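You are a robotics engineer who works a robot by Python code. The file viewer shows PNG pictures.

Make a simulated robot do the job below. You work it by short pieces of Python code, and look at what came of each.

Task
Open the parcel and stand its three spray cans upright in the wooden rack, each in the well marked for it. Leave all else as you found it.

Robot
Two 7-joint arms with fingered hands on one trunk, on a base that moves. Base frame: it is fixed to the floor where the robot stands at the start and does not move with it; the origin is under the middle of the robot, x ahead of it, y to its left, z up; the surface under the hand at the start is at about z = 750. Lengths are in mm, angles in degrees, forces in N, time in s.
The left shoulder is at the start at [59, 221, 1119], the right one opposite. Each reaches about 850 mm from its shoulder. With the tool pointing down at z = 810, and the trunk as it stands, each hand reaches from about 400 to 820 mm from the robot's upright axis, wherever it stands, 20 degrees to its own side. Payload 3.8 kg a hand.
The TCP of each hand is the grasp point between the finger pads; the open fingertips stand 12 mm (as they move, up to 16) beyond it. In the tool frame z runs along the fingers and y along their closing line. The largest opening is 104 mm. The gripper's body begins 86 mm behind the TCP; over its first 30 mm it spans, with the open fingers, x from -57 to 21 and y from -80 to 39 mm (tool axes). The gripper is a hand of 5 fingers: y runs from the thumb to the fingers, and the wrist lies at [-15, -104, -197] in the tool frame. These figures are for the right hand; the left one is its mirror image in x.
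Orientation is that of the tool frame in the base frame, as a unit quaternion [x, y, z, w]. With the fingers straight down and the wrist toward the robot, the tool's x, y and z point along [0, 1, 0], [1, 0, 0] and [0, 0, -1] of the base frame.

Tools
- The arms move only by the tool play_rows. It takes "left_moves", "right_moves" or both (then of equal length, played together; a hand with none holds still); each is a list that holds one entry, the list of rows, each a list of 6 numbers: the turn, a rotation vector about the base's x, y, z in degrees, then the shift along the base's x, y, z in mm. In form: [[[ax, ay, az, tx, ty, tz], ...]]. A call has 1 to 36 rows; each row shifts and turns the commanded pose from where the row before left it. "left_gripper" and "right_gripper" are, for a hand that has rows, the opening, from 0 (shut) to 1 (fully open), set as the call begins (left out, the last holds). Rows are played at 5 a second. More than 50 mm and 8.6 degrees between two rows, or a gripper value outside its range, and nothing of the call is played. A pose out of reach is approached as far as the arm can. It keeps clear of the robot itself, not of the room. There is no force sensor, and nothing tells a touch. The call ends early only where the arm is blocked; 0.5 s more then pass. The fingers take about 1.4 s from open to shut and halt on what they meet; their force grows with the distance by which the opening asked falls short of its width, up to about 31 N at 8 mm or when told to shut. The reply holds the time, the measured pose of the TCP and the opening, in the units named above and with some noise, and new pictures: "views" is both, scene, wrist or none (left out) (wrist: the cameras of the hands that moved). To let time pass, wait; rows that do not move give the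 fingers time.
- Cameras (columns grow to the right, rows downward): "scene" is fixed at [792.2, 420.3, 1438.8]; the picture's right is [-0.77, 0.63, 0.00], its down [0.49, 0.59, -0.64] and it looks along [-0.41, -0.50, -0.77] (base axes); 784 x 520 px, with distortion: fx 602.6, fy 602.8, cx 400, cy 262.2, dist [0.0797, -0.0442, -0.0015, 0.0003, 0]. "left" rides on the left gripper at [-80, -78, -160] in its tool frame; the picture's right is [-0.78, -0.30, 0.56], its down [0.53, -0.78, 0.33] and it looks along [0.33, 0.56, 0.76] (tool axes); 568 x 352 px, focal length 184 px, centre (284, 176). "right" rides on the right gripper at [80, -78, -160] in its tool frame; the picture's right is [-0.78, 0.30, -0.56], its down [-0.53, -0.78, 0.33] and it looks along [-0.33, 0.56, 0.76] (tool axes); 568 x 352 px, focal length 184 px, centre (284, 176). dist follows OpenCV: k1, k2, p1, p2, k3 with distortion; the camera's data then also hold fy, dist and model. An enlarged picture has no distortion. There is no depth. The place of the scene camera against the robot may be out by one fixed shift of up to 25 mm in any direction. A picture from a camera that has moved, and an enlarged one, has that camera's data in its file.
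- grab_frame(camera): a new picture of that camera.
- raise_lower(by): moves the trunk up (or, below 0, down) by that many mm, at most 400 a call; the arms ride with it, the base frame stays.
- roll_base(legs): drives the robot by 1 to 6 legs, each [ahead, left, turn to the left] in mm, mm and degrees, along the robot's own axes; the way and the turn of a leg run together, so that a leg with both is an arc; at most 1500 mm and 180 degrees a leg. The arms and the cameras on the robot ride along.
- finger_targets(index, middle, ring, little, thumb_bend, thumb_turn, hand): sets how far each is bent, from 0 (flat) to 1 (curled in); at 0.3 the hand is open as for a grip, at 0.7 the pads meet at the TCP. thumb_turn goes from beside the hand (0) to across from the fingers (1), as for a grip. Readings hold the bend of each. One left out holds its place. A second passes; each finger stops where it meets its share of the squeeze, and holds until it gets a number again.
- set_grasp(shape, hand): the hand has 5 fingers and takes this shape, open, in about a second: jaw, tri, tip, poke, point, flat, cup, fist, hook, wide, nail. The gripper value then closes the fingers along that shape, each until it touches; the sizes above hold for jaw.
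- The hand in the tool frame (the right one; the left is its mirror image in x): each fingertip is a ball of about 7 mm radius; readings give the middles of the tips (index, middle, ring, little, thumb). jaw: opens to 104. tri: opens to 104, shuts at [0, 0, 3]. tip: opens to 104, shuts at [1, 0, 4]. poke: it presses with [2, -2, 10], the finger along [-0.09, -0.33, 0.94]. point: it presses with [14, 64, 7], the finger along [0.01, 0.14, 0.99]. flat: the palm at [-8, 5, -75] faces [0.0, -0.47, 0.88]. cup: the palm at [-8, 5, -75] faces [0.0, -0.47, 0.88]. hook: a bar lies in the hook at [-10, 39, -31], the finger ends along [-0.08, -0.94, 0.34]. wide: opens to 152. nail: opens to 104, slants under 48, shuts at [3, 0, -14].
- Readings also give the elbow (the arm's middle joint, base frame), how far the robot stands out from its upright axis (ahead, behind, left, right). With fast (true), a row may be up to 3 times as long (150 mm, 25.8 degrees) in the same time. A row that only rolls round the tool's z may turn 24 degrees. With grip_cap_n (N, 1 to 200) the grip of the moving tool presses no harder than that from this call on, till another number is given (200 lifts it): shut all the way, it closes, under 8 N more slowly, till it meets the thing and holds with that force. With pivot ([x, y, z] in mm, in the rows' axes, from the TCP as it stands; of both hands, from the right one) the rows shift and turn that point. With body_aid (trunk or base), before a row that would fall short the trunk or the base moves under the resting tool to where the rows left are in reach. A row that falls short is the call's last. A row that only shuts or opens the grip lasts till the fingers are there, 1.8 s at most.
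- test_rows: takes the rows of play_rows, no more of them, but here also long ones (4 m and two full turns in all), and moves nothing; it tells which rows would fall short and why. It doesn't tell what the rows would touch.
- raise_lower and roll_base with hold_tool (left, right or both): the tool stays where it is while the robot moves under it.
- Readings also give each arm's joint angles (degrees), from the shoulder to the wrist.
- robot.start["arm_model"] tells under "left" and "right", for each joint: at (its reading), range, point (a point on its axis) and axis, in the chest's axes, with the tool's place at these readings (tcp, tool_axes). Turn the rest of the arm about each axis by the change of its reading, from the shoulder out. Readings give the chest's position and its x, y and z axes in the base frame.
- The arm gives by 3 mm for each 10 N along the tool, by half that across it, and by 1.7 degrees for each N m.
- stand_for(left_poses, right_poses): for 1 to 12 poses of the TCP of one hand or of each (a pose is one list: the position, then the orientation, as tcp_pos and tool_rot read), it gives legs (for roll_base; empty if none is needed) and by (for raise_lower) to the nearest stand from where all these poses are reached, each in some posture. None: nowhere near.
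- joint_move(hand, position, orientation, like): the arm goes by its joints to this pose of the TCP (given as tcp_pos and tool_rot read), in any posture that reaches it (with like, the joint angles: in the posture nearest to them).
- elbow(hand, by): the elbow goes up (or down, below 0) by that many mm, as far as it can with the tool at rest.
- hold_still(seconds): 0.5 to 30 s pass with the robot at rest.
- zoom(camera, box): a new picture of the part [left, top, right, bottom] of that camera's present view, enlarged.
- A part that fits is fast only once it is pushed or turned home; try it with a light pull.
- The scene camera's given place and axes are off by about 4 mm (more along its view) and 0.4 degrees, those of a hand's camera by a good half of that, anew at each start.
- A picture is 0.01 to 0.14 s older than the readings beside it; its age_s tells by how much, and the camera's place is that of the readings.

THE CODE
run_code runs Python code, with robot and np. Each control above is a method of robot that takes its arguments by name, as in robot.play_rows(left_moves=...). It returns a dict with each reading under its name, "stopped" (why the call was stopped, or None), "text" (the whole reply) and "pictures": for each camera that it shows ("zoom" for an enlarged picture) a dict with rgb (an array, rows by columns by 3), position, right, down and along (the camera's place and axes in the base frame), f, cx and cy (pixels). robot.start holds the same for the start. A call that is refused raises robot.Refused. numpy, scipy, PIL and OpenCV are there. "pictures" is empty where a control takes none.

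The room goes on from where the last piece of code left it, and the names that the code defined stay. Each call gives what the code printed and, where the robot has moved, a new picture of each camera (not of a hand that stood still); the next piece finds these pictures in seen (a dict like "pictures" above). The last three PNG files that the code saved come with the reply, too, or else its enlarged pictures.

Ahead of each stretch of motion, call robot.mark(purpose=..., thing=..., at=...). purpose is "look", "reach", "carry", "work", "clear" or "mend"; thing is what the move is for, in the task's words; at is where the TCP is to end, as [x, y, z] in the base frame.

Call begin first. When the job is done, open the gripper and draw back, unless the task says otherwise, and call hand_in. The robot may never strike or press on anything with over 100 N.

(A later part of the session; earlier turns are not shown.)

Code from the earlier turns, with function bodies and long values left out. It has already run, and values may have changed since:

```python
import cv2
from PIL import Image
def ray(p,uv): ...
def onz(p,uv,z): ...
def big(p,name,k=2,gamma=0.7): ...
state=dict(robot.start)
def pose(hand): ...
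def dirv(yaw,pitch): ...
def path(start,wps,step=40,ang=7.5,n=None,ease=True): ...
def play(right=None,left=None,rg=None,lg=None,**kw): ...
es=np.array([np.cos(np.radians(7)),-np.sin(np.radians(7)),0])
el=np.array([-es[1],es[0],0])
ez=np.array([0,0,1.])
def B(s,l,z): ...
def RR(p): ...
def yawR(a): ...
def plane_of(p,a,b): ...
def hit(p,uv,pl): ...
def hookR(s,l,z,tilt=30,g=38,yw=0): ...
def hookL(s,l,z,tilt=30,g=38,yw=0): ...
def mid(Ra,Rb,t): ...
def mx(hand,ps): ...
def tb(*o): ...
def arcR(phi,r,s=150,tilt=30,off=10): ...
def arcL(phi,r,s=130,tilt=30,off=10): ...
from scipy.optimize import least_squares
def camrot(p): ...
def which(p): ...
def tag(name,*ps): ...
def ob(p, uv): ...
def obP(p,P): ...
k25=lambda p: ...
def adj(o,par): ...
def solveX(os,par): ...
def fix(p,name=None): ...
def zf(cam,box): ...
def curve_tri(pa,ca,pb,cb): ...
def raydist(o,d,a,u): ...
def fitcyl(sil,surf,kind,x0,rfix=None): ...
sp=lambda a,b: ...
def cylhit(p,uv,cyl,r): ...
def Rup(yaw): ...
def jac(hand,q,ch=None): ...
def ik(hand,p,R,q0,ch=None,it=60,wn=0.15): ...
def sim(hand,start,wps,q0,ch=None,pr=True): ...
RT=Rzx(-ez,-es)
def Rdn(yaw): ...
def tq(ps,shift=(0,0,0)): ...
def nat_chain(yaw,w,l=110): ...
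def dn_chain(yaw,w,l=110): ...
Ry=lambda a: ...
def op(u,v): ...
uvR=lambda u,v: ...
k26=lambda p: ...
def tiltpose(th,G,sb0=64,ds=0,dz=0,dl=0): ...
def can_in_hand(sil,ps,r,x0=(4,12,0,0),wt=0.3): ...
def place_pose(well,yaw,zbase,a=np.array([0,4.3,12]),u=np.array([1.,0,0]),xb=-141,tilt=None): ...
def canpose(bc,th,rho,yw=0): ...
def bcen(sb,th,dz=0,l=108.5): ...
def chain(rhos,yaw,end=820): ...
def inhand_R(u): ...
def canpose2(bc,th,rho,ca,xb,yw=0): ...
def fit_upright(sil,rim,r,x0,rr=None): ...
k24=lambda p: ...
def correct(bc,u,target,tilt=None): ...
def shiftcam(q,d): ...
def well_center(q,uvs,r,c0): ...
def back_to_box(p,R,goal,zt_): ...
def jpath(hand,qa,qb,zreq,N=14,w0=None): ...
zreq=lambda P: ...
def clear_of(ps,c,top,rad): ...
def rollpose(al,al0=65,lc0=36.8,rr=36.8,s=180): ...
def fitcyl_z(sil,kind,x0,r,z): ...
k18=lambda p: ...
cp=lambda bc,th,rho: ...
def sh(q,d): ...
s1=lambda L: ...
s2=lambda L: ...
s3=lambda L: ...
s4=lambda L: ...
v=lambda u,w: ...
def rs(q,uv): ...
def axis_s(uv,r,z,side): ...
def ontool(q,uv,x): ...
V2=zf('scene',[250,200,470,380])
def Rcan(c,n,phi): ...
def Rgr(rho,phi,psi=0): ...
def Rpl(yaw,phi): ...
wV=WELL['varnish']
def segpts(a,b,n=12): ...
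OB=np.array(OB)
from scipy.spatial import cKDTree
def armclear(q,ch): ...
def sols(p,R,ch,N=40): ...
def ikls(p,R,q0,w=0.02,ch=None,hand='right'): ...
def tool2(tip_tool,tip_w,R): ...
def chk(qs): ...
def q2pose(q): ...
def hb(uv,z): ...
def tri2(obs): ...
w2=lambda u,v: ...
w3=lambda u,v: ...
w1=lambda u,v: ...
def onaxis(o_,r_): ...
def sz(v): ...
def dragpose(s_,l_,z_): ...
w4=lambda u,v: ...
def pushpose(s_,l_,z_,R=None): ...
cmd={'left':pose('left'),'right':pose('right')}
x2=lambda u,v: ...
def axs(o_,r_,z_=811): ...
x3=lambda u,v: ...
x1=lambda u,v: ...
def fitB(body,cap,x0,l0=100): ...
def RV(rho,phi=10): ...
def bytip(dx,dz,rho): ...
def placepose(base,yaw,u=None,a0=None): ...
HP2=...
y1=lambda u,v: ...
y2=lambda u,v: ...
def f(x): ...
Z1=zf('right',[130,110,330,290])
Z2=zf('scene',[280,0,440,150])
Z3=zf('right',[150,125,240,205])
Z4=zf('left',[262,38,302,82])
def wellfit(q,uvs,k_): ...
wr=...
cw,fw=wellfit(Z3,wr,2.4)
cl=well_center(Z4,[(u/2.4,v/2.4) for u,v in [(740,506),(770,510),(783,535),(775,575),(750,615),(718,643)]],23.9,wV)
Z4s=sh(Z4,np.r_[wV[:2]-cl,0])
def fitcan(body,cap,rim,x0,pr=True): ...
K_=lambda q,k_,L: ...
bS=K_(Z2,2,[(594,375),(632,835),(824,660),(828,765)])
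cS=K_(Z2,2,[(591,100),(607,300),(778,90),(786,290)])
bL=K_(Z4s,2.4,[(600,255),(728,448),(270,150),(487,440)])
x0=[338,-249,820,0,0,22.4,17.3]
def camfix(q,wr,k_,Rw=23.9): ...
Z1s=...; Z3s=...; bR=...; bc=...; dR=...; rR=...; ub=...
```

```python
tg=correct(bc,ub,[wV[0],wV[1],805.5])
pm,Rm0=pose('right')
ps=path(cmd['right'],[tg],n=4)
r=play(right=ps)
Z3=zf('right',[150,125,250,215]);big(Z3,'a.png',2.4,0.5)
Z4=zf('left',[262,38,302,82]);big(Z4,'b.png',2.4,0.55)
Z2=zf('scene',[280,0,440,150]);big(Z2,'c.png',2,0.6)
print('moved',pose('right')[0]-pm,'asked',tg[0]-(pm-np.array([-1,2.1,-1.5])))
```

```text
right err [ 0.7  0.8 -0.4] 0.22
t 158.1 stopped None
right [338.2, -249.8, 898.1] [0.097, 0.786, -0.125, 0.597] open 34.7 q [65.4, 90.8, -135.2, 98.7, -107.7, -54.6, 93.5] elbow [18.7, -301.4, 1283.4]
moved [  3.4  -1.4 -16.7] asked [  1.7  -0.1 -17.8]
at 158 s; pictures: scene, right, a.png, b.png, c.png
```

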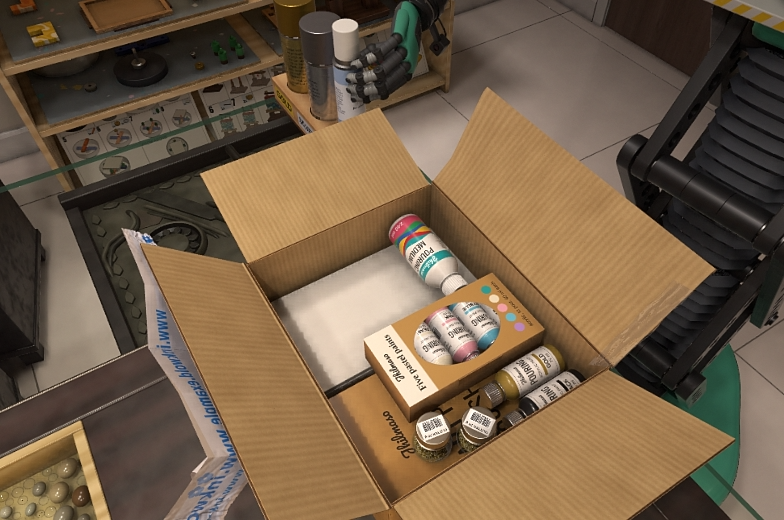

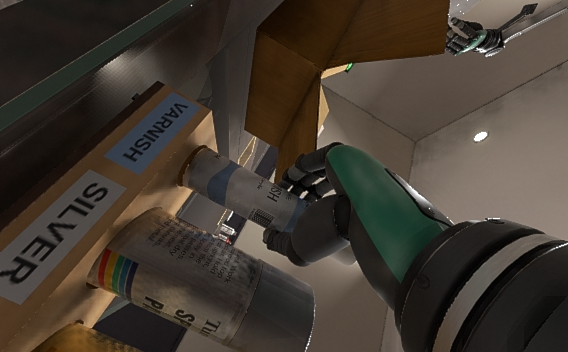

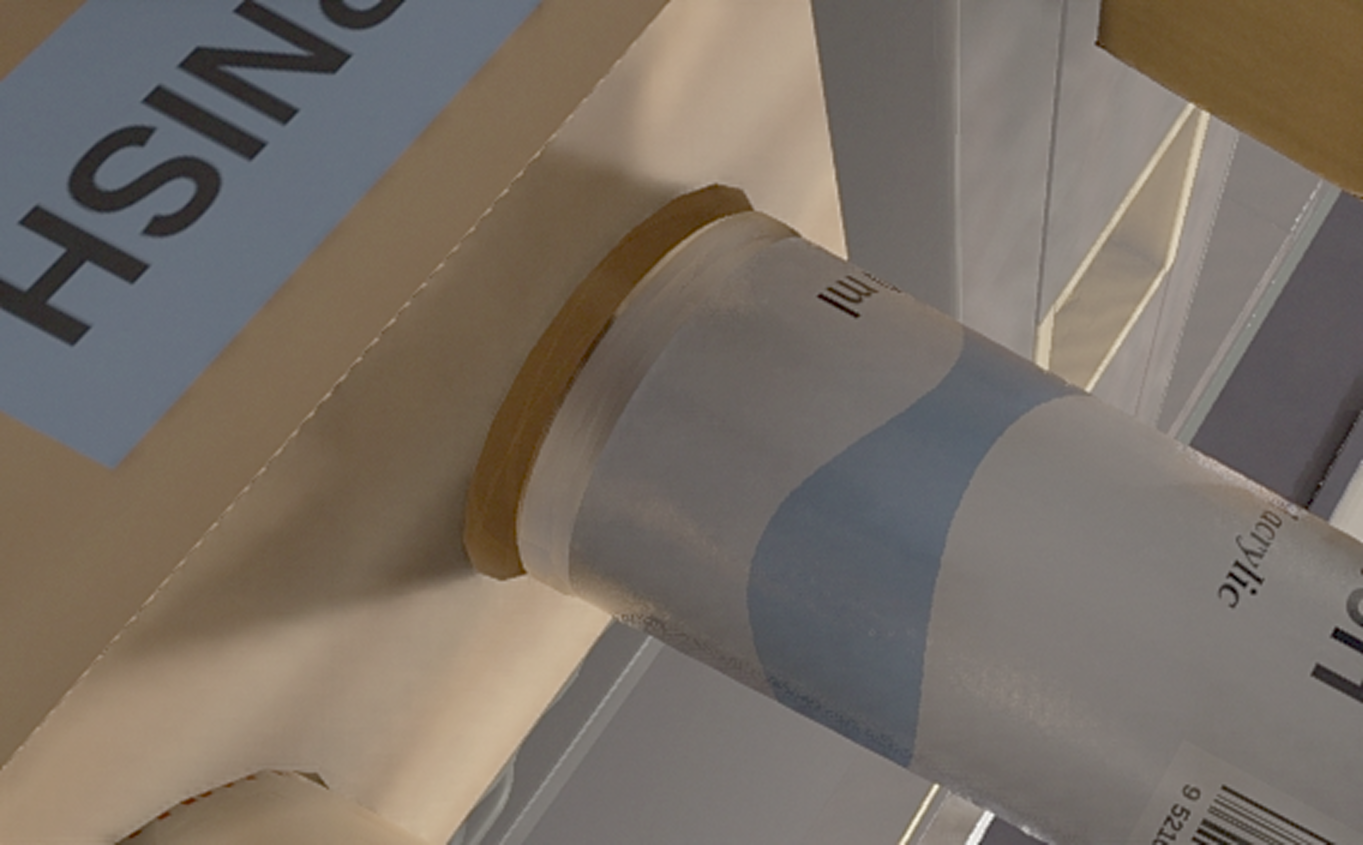

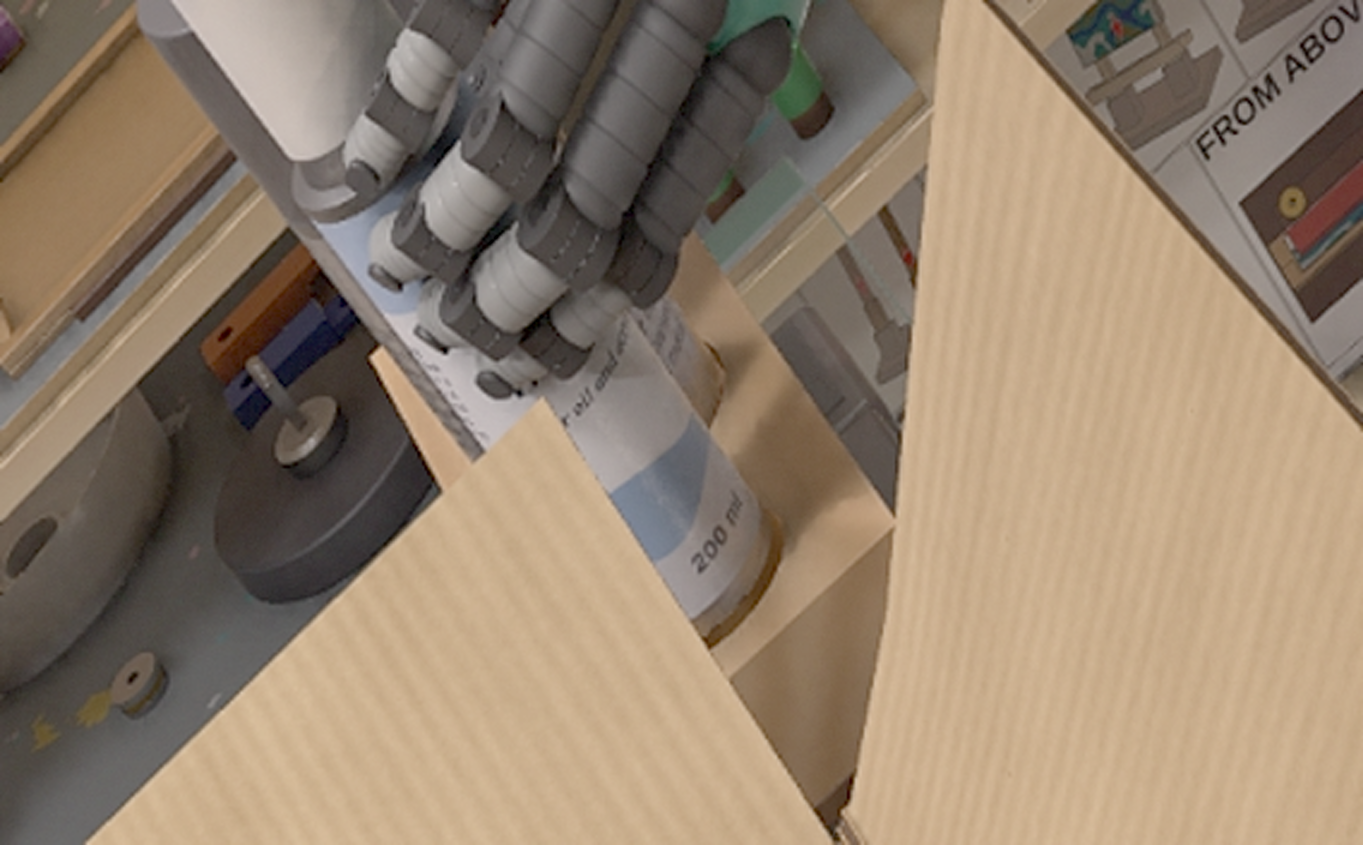

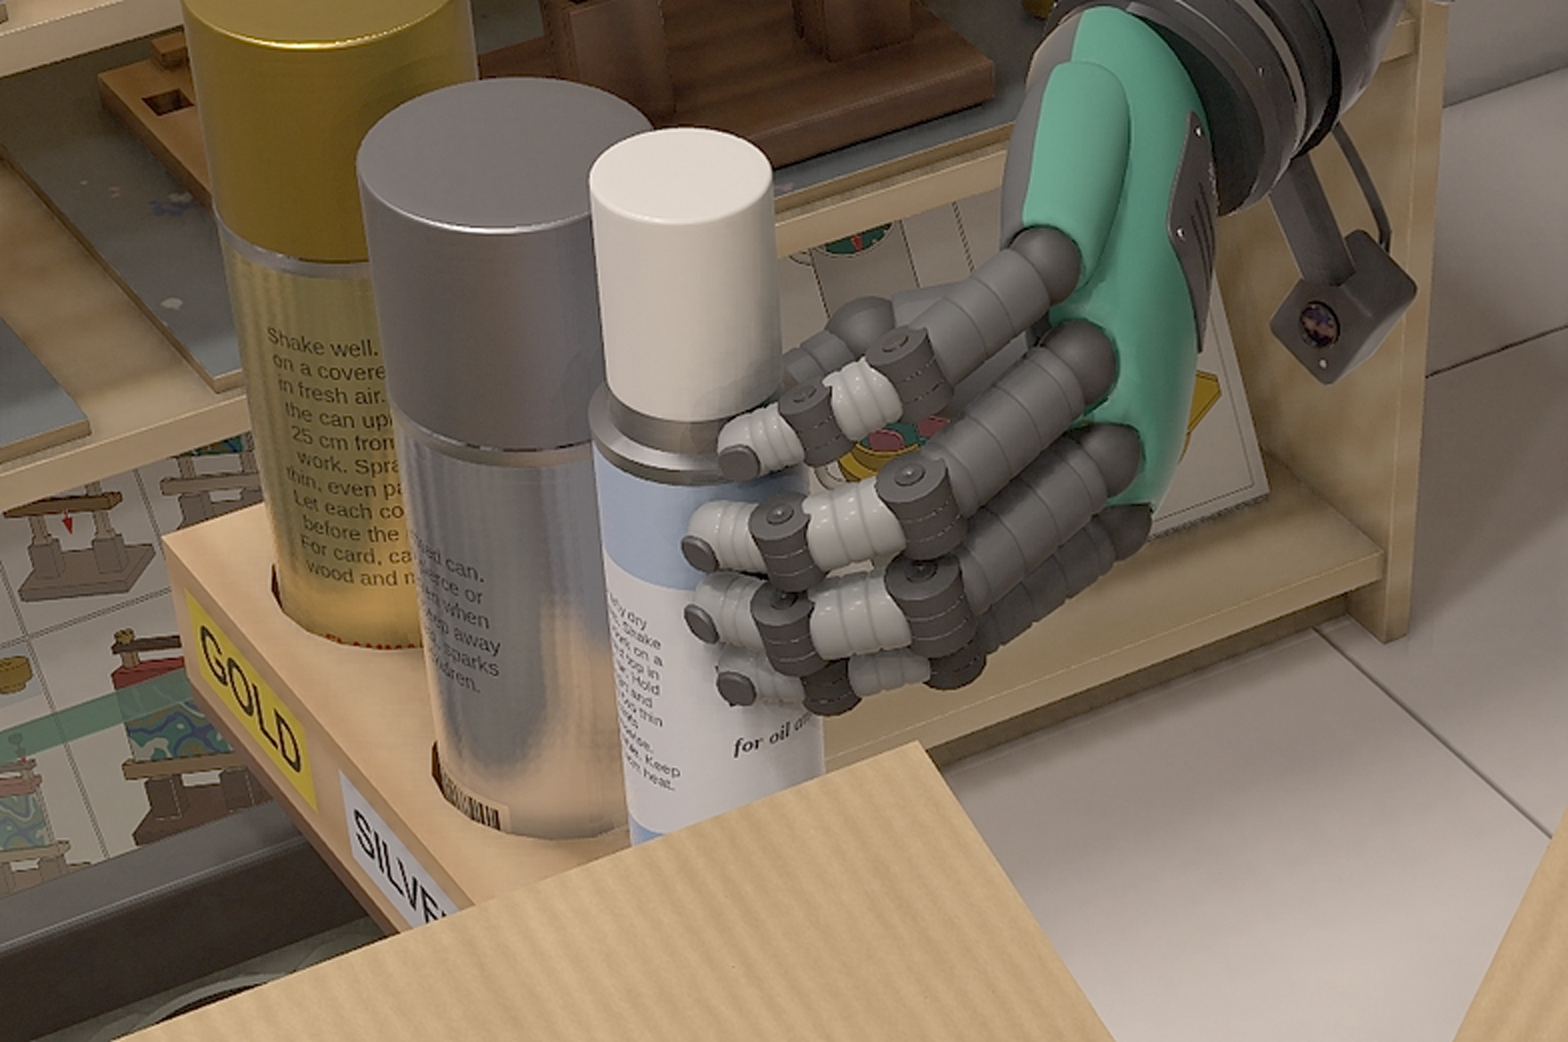

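```python
wr2=[(750,208),(742,190),(718,184),(680,197),(625,238),(560,310),(500,410),(470,490),(463,535),(474,570),(500,580),(525,573)]
cw,fw=wellfit(sh(Z3,dR),wr2,2.4);print(cw,fw)
d2=camfix(Z3,wr2,2.4,24.3);print(d2,dR)
for dd in (d2,dR):
    Z3s=sh(Z3,dd);Z4s=sh(Z4,np.r_[wV[:2]-cl,0])
    bR=K_(Z3s,2.4,[(800,237),(1300,507),(572,595),(1030,835)])
    rR=K_(Z3s,2.4,[(748,211),(700,232),(630,295),(565,395),(528,475),(517,535),(527,573)])
    bS=K_(Z2,2,[(594,455),(629,835),(822,725),(824,768)]);cS=K_(Z2,2,[(588,185),(606,380),(773,175),(781,370)])
    bL=K_(Z4s,2.4,[(640,328),(762,510),(315,228),(478,455)])
    fitcan(bR+bS+bL,cS,rR,[338,-250,806,0,0,22.4,18])
```

```text
[ 342.  -249.3   24.4] [-0.2  0.3  0.2 -0.1 -0.3 -0.1 -0.2  0.   0.3  0.3  0.  -0.4]
[-3.8 -1.2  3.9] [-1.8 -0.1  4.3]
base [ 340.1 -249.7  805.7] off [1.2 0.8] tilt [-0.3  0.1] R [22.7 18.1] 
 [-0.   0.2  0.1  0.2 -0.6 -0.6 -0.1 -0.2  0.4 -0.1 -0.3  1.   0.2  0.1  0.1 -0.4  0.1 -0.   0.1 -0.2  0.   0.   0.1  0.1  0.1]
base [ 340.4 -248.9  806.8] off [1.5 1.6] tilt [-0.2 -0.1] R [22.6 18.1] 
 [-0.1  0.3 -0.  -0.  -0.5 -0.3 -0.3 -0.3  0.6  0.1 -0.4  0.9  0.2  0.1  0.2 -0.4  0.1 -0.   0.2 -0.2 -0.  -0.   0.1  0.   0.1]
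at 158 s; pictures: none, as the robot has not moved
```

```python
p,R=cmd['right'];d=np.array([-1.1,-0.7,0])
r=play(right=[(p+d-ez*z_,R) for z_ in (0.3,1.5,4,7,10)])
Z3=zf('right',[150,125,250,215]);big(Z3,'a.png',2,0.5)
```

```text
right err [ 1.1  0.6 -0.4] 0.22
t 159.4 stopped None
right [337.5, -250.7, 888.1] [0.097, 0.786, -0.125, 0.597] open 34.7 q [64.1, 88.2, -136.0, 96.5, -106.0, -56.8, 93.2] elbow [31.2, -302.5, 1275.5]
at 159 s; pictures: scene, right, a.png
```

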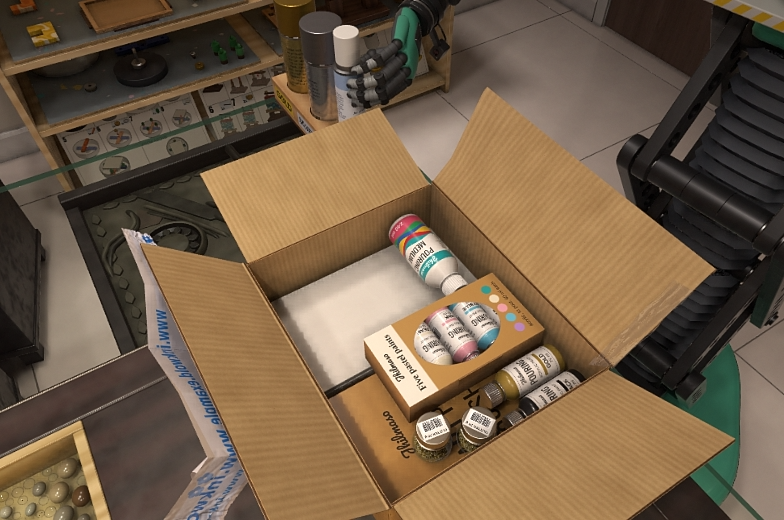

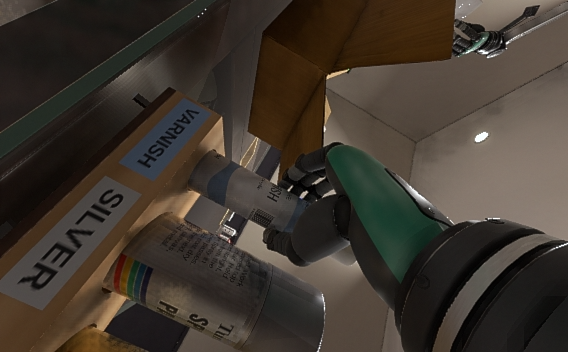

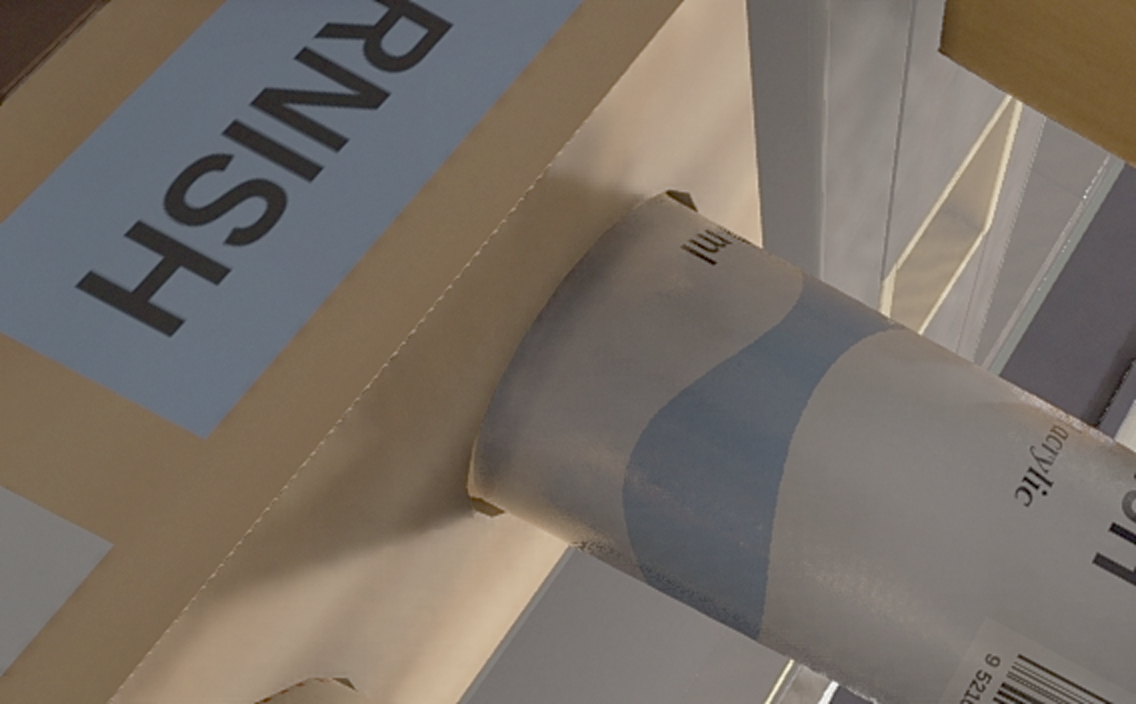

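```python
p,R=cmd['right']
ps=[(p-ez*z_,R) for z_ in (4,11,19,26,31,34,36)]
print(tq(ps))
r=play(right=ps);print(state['right_fingertips'])
Z3=zf('right',[150,110,400,330]);big(Z3,'a.png',2.2,0.5)
Z2=zf('scene',[280,0,460,150]);big(Z2,'c.png',1.6,0.6)
```

```text
ok
right err [1.  1.1 1.5] 0.4
t 161.1 stopped None
right [337.4, -250.2, 854.0] [0.098, 0.785, -0.126, 0.598] open 34.5 q [49.3, 80.6, -125.9, 88.8, -102.1, -61.9, 92.8] elbow [56.1, -295.0, 1245.6]
[[5.4, 27.4, 4.2], [-11.7, 26.3, 4.1], [-27.3, 25.2, 0.2], [-43.0, 23.8, -12.4], [-0.1, -26.0, 3.0]]
at 161 s; pictures: scene, right, a.png, c.png
```

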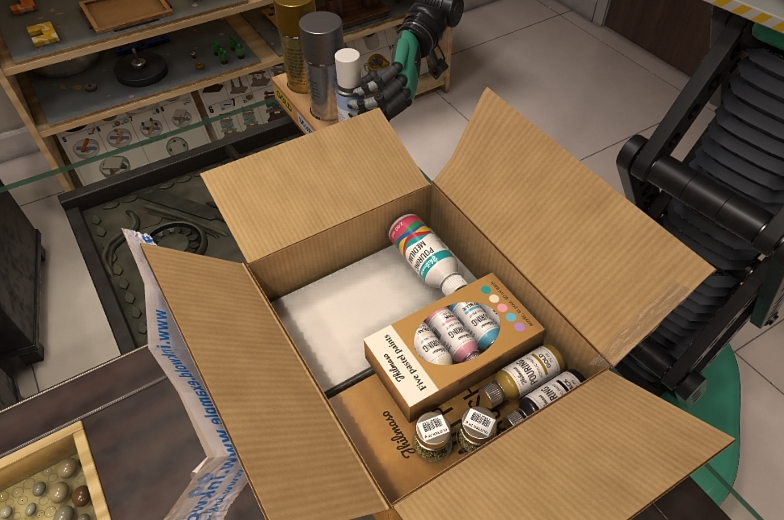

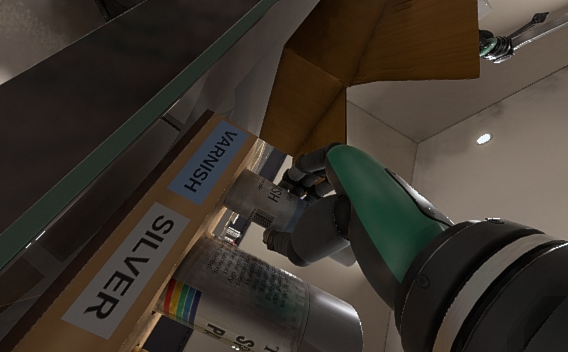

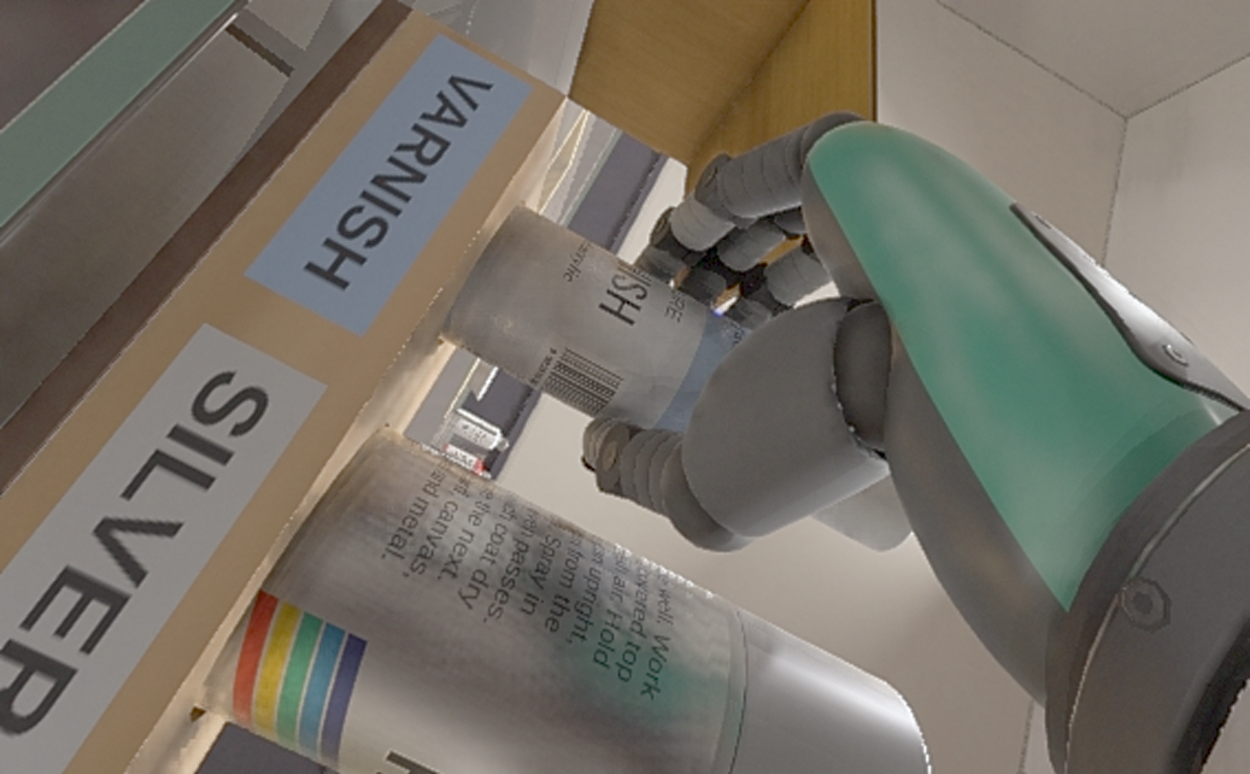

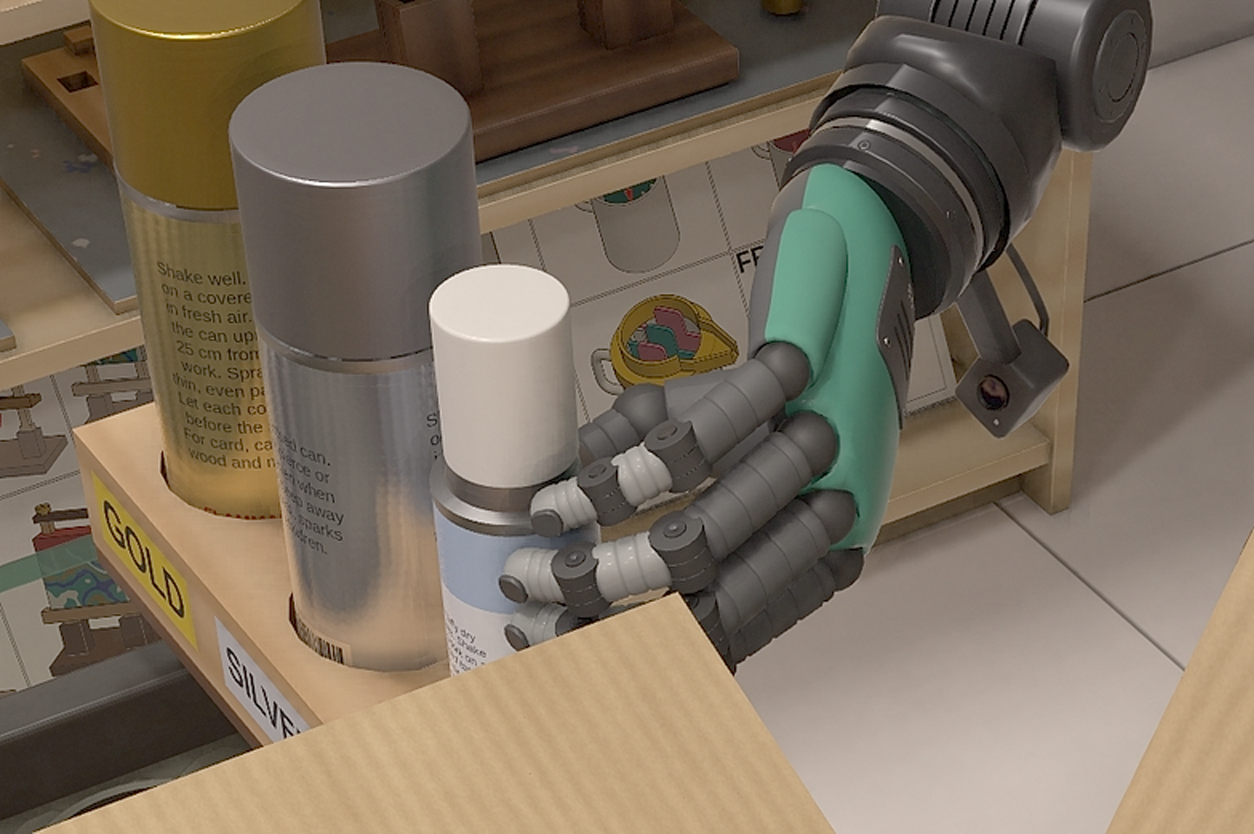

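```python
M1=zf('scene',[360,175,510,310]);big(M1,'a.png',2,0.6)
v2=lambda u,v:(V2,(u/2,v/2))
for uv in [(1000,185),(1205,450),(1168,78),(1398,320)]: print('before',uv,axs(v2(*uv),25,811))
pics={k_:v for k_,v in globals().items() if isinstance(v,dict) and 'rgb' in v and 'position' in v}
print([(k_,v['rgb'].shape[1],round(v['f'])) for k_,v in pics.items() if abs(v['position'][2]-1440)<30])
```

```text
before (1000, 185) ([np.float64(31.0), np.float64(86.8)], 10)
before (1205, 450) ([np.float64(35.9), np.float64(91.5)], 104)
before (1168, 78) ([np.float64(-24.0), np.float64(33.9)], 2)
before (1398, 320) ([np.float64(-24.7), np.float64(33.3)], 96)
[('S0', 784, 603), ('Z2', 784, 2138), ('Z6', 784, 2259), ('ZK', 784, 2443), ('S3', 784, 2441), ('S4', 784, 603), ('S5', 784, 603), ('S6', 784, 603), ('ZS6', 784, 1430), ('S7', 784, 603), ('ZS7', 784, 1716), ('ZS7b', 784, 1340), ('fZK', 784, 2443), ('S8', 784, 603), ('A1', 784, 1746), ('F1', 784, 1981), ('G1', 784, 1748), ('G2', 784, 1981), ('H1', 784, 2245), ('H2', 784, 1965), ('J2', 784, 2288), ('M1', 784, 2328), ('N2', 784, 1746), ('N5', 784, 2260), ('K1', 784, 5785), ('A', 784, 5785), ('K1s', 784, 5785), ('K3', 784, 2565), ('K3s', 784, 5785), ('K5', 784, 2565), ('V1', 784, 1766), ('V2', 784, 1747), ('W3', 784, 1442), ('W4', 784, 1441), ('W5', 784, 3946), ('S1', 784, 1147), ('X1', 784, 1373), ('X3', 784, 3048), ('Y2', 784, 1313), ('Y5', 784, 2095)]
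at 161 s; pictures: a.png
```

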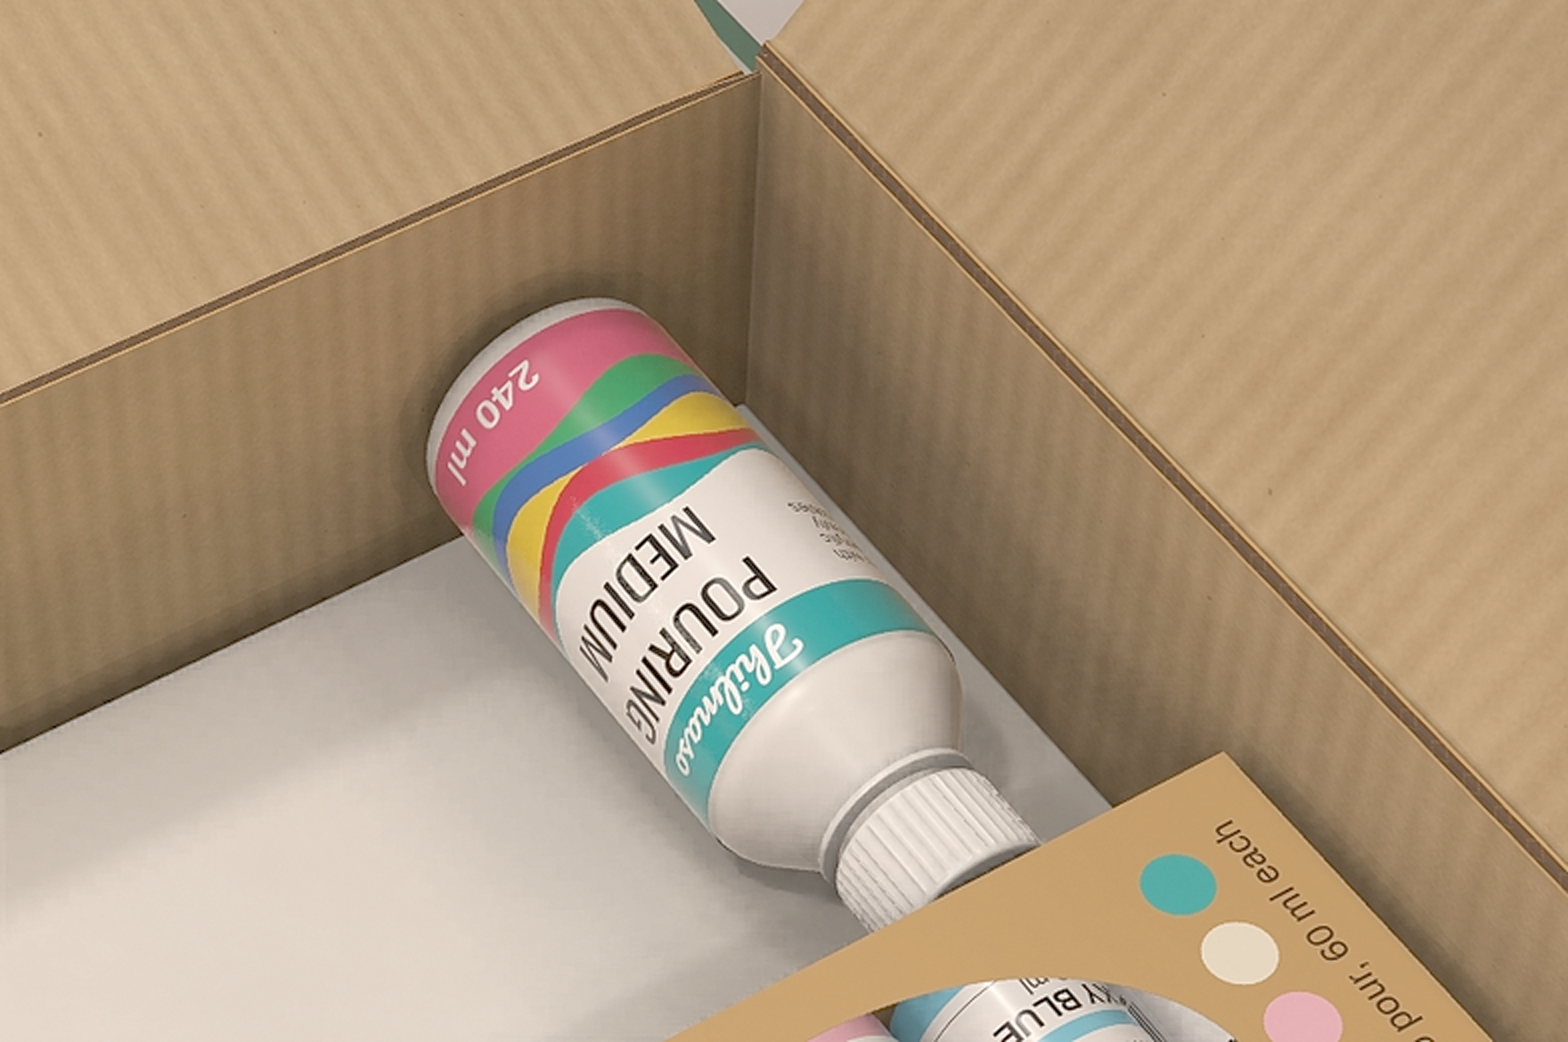

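```python
m1=lambda u,v:(M1,(u/2,v/2))
for uv in [(430,470),(710,828),(650,318),(945,650)]: print('now',uv,axs(m1(*uv),25,811))
def ortho(q,s0=-5,s1=95,l0=0,l1=150,z=836,k_=4):
    ss,ll=np.meshgrid(np.arange(s0,s1,1/k_),np.arange(l0,l1,1/k_))
    P=B(0,0,z)+ss.reshape(-1,1)*es+ll.reshape(-1,1)*el
    d=P-np.array(q['position']);x=d@q['right']/(d@q['along']);y=d@q['down']/(d@q['along'])
    if 'dist' in q and q['dist'] is not None and np.any(q['dist']):
        k1,k2,p1,p2,_=q['dist'];r2=x*x+y*y;g=1+k1*r2+k2*r2*r2;x,y=x*g+2*p1*x*y+p2*(r2+2*x*x),y*g+p1*(r2+2*y*y)+2*p2*x*y
    u=(q['cx']+q['f']*x).reshape(ss.shape).astype(np.float32);v=(q['cy']+q['f']*y).reshape(ss.shape).astype(np.float32)
    return cv2.remap(q['rgb'],u,v,cv2.INTER_CUBIC)
ims=[]
for nm in ['ZS6','ZS7','ZS7b','A1','V2','M1']:
    q=globals()[nm];q=q if 'cam' in q and nm in('A1','V2','M1') else q
    im=ortho(q,k_=2.6).copy();cv2.putText(im,nm,(5,20),0,0.7,(255,0,0),2);ims.append(im)
Image.fromarray(np.concatenate(ims,1)).save('a.png')
```

```text
now (430, 470) ([np.float64(45.3), np.float64(100.6)], 10)
now (710, 828) ([np.float64(48.9), np.float64(104.0)], 105)
now (650, 318) ([np.float64(-9.7), np.float64(47.6)], 0)
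now (945, 650) ([np.float64(-8.2), np.float64(49.0)], 94)
at 161 s; pictures: a.png
```

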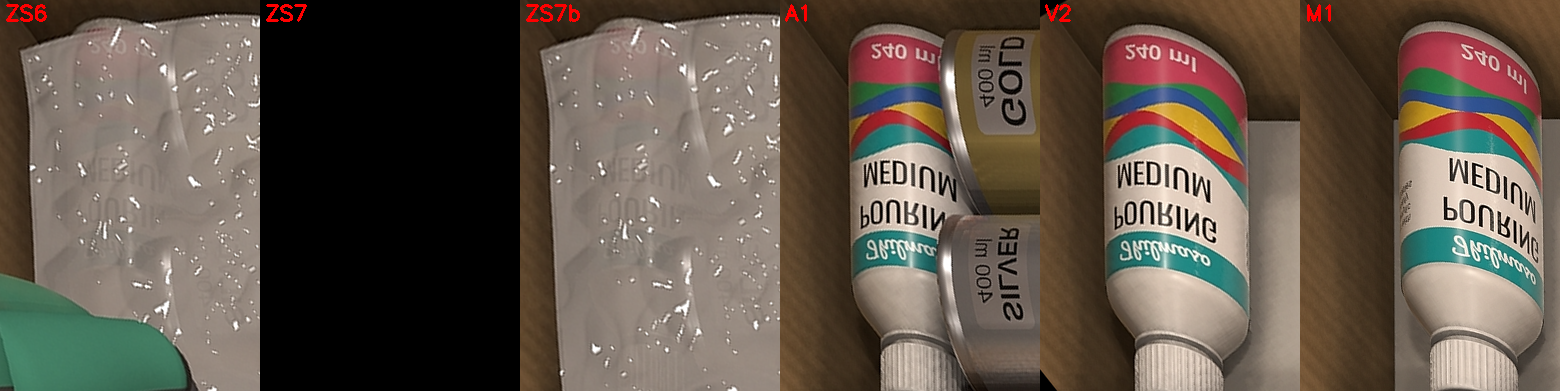

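```python
p,R=cmd['right'];d=dirv(-19,0)
Rb=yawR(-8)*RT
tIx=np.array([5.9,20.5,4.]);tTh=np.array([0.3,-22,3.])
print('index',Rb.apply(tIx)@es,'thumb',Rb.apply(tTh)@es)
def bpose(s_tip,z_): 
    pp=B(s_tip,66,z_);return (pp-es*(Rb.apply(tIx)@es),Rb)
p1=p+ez*1.5
rel=[(p1,R)]*2+path((p1,R),[(p1-d*22+ez*4,R),(p1-d*44+ez*40,R)],step=20)
w_=[(p1-d*48+ez*125+np.array([0,8,0]),mid(R,Rb,0.12)),(np.array([345,-170,1010.]),mid(R,Rb,0.5)),(np.array([440,-45,960.]),mid(R,Rb,0.9)),bpose(96,880),bpose(88,828),bpose(83,819.5)]
go=path(rel[-1],w_,step=38,ang=7.5)
push=[bpose(s_,819.5) for s_ in (80.5,78,75.5,73,70.5,68.5,67.5)]
print(len(rel),len(go),tq(rel+go),tq([go[-1]]+push))
q=np.array(state['right_joint angles'])
OB2=np.r_[OB,[[wV[0]+22*np.cos(a),wV[1]+22*np.sin(a),z_] for a in np.linspace(0,6.28,10) for z_ in (830,860,890,915,941)]];KD2=cKDTree(OB2)
HP3=np.r_[HP2,[[6,34,11],[-11,34,11],[-27,34,7],[-50,34,-5],[0,-35,10]]]
for p_,R_ in rel+go+push[-1:]:
    q,e=ikls(p_,R_,q);print(p_.round(),q.round(),round(e,1),'hand',round(KD2.query(p_+R_.apply(HP3))[0].min()),'arm',round(armclear(q,None)))
```

```text
index -2.989533035893921 thumb -3.358888641743913
7 16 row 16, 17, 18, 20, 23 (row 16: joint 2, 7 at its end (1 is at the shoulder ok
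[ 336. -251.  854.] [  49.   81. -126.   89. -103.  -62.   93.] 0.0 hand 14 arm 129
[ 336. -251.  854.] [  49.   81. -126.   89. -103.  -62.   93.] 0.0 hand 14 arm 129
[ 327. -248.  855.] [  49.   82. -126.   90. -103.  -62.   92.] 0.0 hand 12 arm 139
[ 314. -243.  859.] [  48.   83. -127.   93. -103.  -63.   91.] 0.0 hand 16 arm 153
[ 304. -240.  869.] [  47.   86. -126.   96. -104.  -62.   90.] 0.0 hand 21 arm 164
[ 297. -238.  885.] [  48.   90. -126.  100. -106.  -61.   89.] 0.0 hand 24 arm 171
[ 295. -237.  894.] [  49.   92. -125.  102. -107.  -60.   89.] 0.0 hand 26 arm 173
[ 293. -236.  920.] [  49.  100. -121.  109. -111.  -53.   93.] 0.0 hand 27 arm 175
[ 291. -232.  962.] [  47.  110. -113.  118. -117.  -43.  100.] 0.0 hand 36 arm 188
[ 291. -226.  983.] [  44.  116. -106.  123. -120.  -36.  108.] 0.0 hand 49 arm 200
[ 300. -215.  995.] [  39.  119.  -96.  127. -123.  -27.  120.] 0.0 hand 55 arm 206
[ 316. -199. 1004.] [  31.  120.  -82.  129. -127.  -20.  135.] 0.0 hand 59 arm 210
[ 335. -181. 1009.] [  17.  120.  -63.  129. -130.  -16.  151.] 0.0 hand 64 arm 214
[ 353. -160. 1009.] [  -1.  123.  -44.  127. -132.  -15.  166.] 0.0 hand 70 arm 220
[ 376. -133. 1003.] [ -20.  132.  -27.  124. -123.  -19.  172.] 0.0 hand 86 arm 224
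[ 400. -102.  991.] [ -36.  147.  -18.  119. -106.  -28.  172.] 5.3 hand 89 arm 229
[423. -71. 975.] [ -43.  147.   -9.  116. -100.  -23.  172.] 24.1 hand 82 arm 206
[441. -43. 959.] [-49. 147.  -1. 113. -95. -18. 172.] 41.0 hand 73 arm 189
[456. -15. 936.] [-56. 147.   8. 109. -93. -14. 172.] 44.6 hand 57 arm 177
[469.  11. 906.] [-65. 147.  16. 103. -92. -10. 172.] 48.0 hand 38 arm 165
[472.  20. 873.] [-66. 147.  16. 104. -91. -10. 172.] 58.9 hand 32 arm 157
[466.  20. 835.] [-66. 147.  13. 104. -92. -11. 172.] 77.0 hand 25 arm 145
[459.  21. 820.] [-66. 147.  12. 105. -92. -12. 172.] 85.0 hand 14 arm 138
[444.  23. 820.] [-66. 147.  12. 106. -93. -12. 172.] 79.1 hand 14 arm 131
at 161 s; pictures: scene
```

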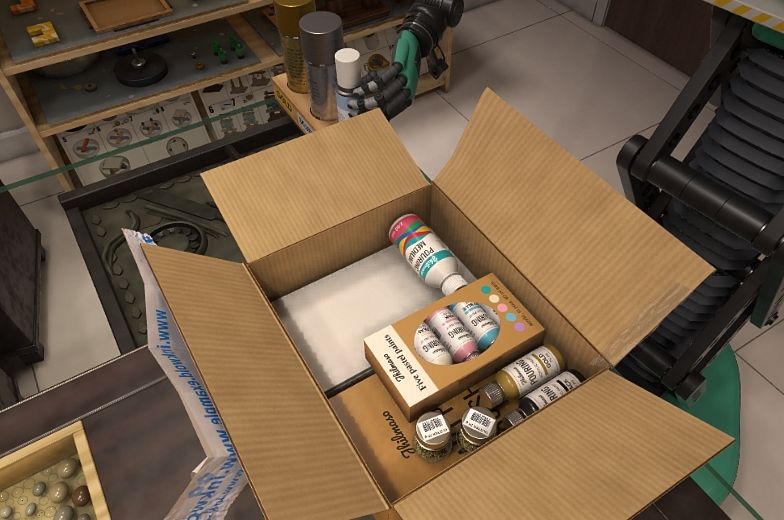

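```python
qa=ikls(*rel[-1],np.array(state['right_joint angles']))[0]
Rb=yawR(-14)*RT
for g in ([60,60,-100,90,60,-50,60],[60,60,-100,90,-120,50,-120],[30,40,-60,90,50,-40,30]):
    qb,e=ikls(*bpose(88,828),np.array(g,float));print(qb.round(),e,armclear(qb,None),jac('right',qb)[3][3].round())
best=None
for psi_mid in (0,15,30):
  for a_,b_ in((0.35,0.8),(0.5,1.0)):
    Rmid=Rgr(25,25,psi_mid)
    w_=[(p1-d*48+ez*125+np.array([0,8,0]),mid(R,Rmid,a_*0.4)),(np.array([345,-175,1012.]),mid(R,Rmid,a_+0.15)),(np.array([420,-80,995.]),mid(R,Rmid,b_)),(np.array([468,-10,940.]),mid(Rmid,Rb,0.6)),bpose(97,875),bpose(88,828),bpose(83,819.5)]
    go=path(rel[-1],w_,step=42,ang=8.2);t=tq(rel+go);print(psi_mid,a_,len(go),t)
    if t=='ok' and (best is None or len(go)<len(best)): best=go
```

```text
[ 46.  49. -74.  80.  98. -41. -58.] 0.04487983505022145 110.44544549171624 [ 171. -215. 1165.]
[  91.   37. -147.   80. -164.  -20. -118.] 9.68019668577587 103.8640482871307 [ 258. -174. 1284.]
[ 31.  44. -49.  80.  84. -52. -58.] 0.02837830520854946 110.43235091992645 [ 145. -197. 1121.]
0 0.35 22 ok
0 0.5 26 ok
15 0.35 20 ok
15 0.5 24 row 17, 18, 19, 20, 21, 30, 31 (row 17: joint 7 at its end (1 is at the sho
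30 0.35 19 row 17, 18, 19, 20, 21 (row 17: joint 7 at its end (1 is at the shoulder); 
30 0.5 22 row 16, 17, 18, 19, 20, 28, 29 (row 16: joint 7 at its end (1 is at the sho
at 161 s; pictures: scene
```

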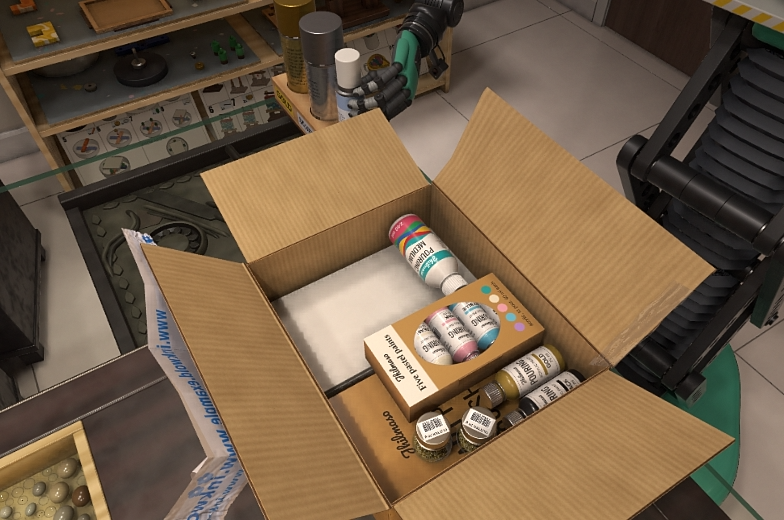

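```python
Rb=Rgr(0,0,0)
bp=lambda s_,z_:(B(s_,80,z_),Rb)
w_=[(p1-d*48+ez*125+np.array([0,8,0]),mid(R,Rb,0.1)),(np.array([350,-175,1012.]),mid(R,Rb,0.45)),(np.array([440,-65,985.]),mid(R,Rb,0.8)),(B(132,72,905),mid(R,Rb,0.98)),bp(134,830),bp(131,804)]
go=path(rel[-1],w_,step=40,ang=7.8)
print(len(go),tq(rel+go))
q=np.array(state['right_joint angles'])
o=[]
for p_,R_ in rel+go:
    q,e=ikls(p_,R_,q);o.append((round(KD2.query(p_+R_.apply(HP3))[0].min()),round(armclear(q,None))))
print(o,q.round())
```

```text
19 ok
[(14, 129), (14, 129), (12, 139), (16, 153), (21, 164), (24, 171), (26, 173), (27, 178), (35, 194), (50, 208), (55, 216), (56, 221), (59, 225), (61, 218), (68, 207), (80, 196), (93, 186), (94, 180), (94, 180), (91, 182), (82, 184), (70, 183), (48, 173), (29, 147), (34, 121), (23, 107)] [ 50.  41. -86.  86.  18. -51.  80.]
at 161 s; pictures: scene
```

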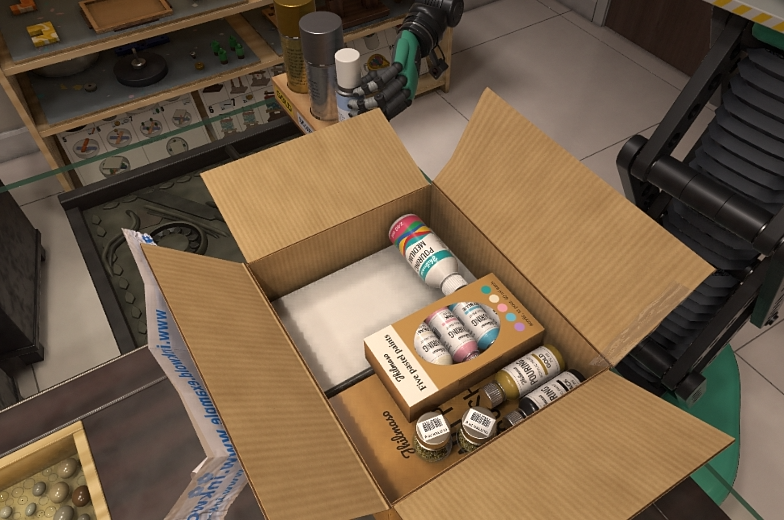

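```python
robot.mark(purpose='clear',thing='varnish spray can',at=list(rel[-1][0]))
r=play(right=[rel[0]]+rel,rg=0.52)
print(state['right_fingertips'])
Z2=zf('scene',[260,0,460,150]);big(Z2,'c.png',1.6,0.6)
```

```text
right err [0.3 2.3 1.5] 0.26
t 163.0 stopped None
right [295.1, -234.6, 895.5] [0.096, 0.788, -0.125, 0.595] open 54.7 q [48.9, 92.5, -124.8, 102.5, -107.3, -59.2, 88.9] elbow [12.4, -305.8, 1284.9]
[[5.9, 34.6, 3.8], [-10.9, 34.7, 3.5], [-26.6, 34.0, 0.1], [-43.2, 36.9, -11.4], [0.3, -35.6, 3.3]]
at 163 s; pictures: scene, right, c.png
```

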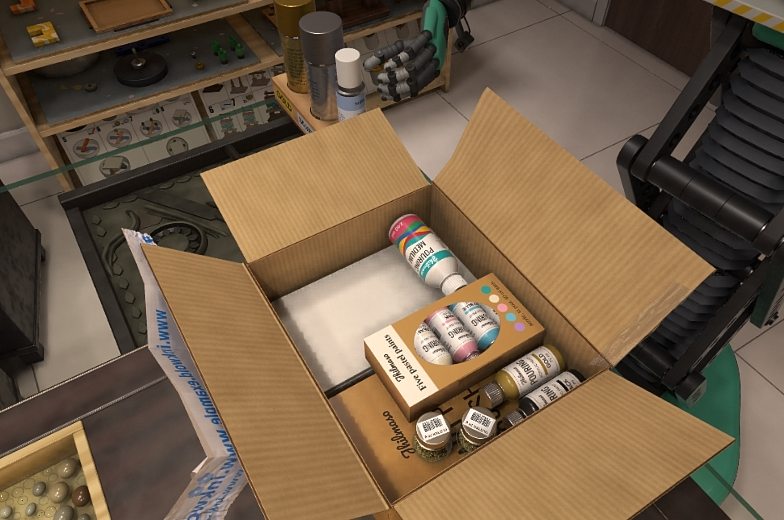

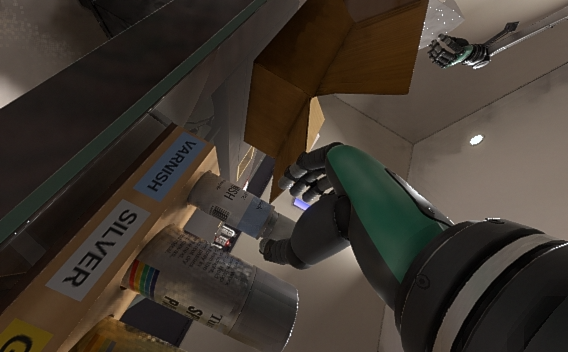

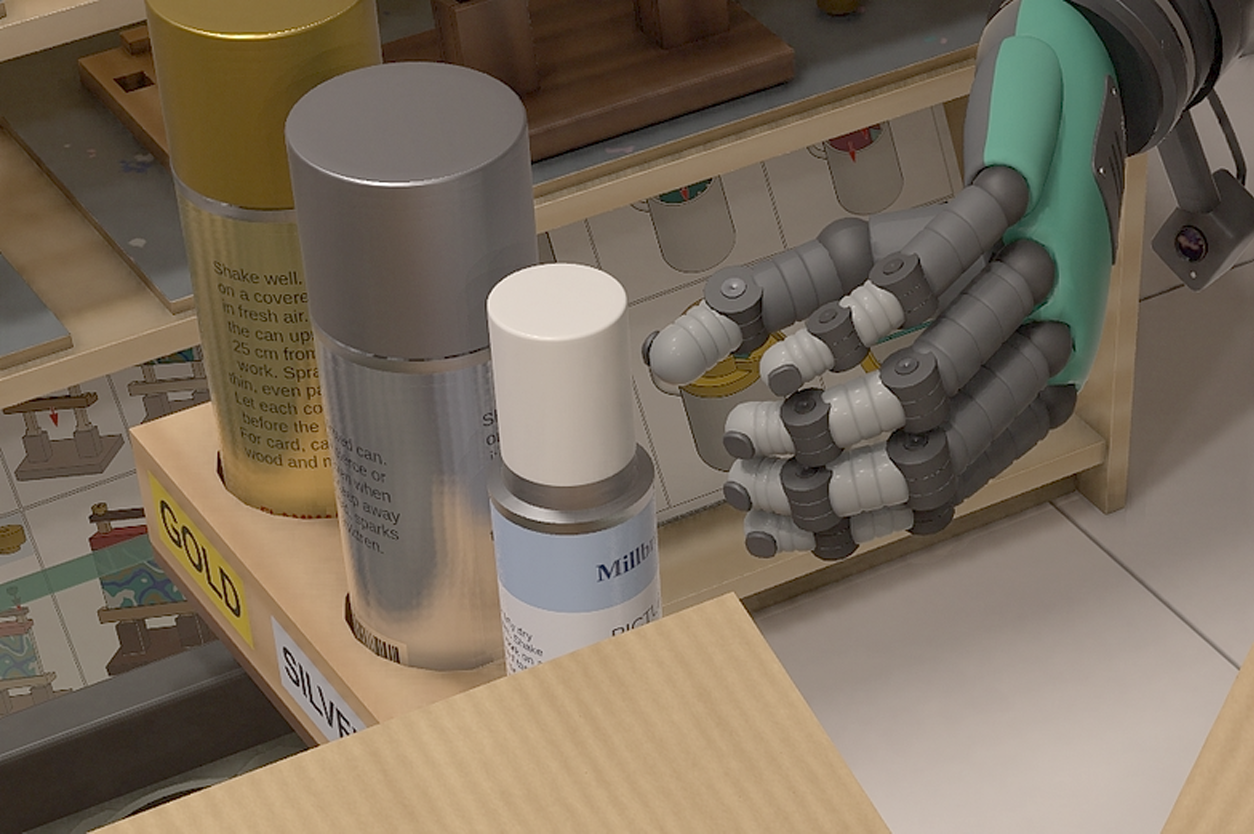

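```python
robot.mark(purpose='mend',thing='bottle of pouring medium',at=list(B(113,80,804)))
print(tq(go))
r=play(right=go)
M2=zf('scene',[300,170,510,340]);big(M2,'a.png',2,0.6)
M3=zf('left',[235,90,330,180]);big(M3,'c.png',2.2,0.6)
```

```text
ok
right err [1.3 2.9 0.6] 0.16
t 167.3 stopped None
right [507.1, 32.3, 804.6] [0.749, 0.663, 0.001, -0.001] open 54.7 q [48.4, 41.0, -84.2, 85.9, 18.0, -51.4, 78.7] elbow [194.2, -181.3, 1149.8]
at 167 s; pictures: scene, right, a.png, c.png
```

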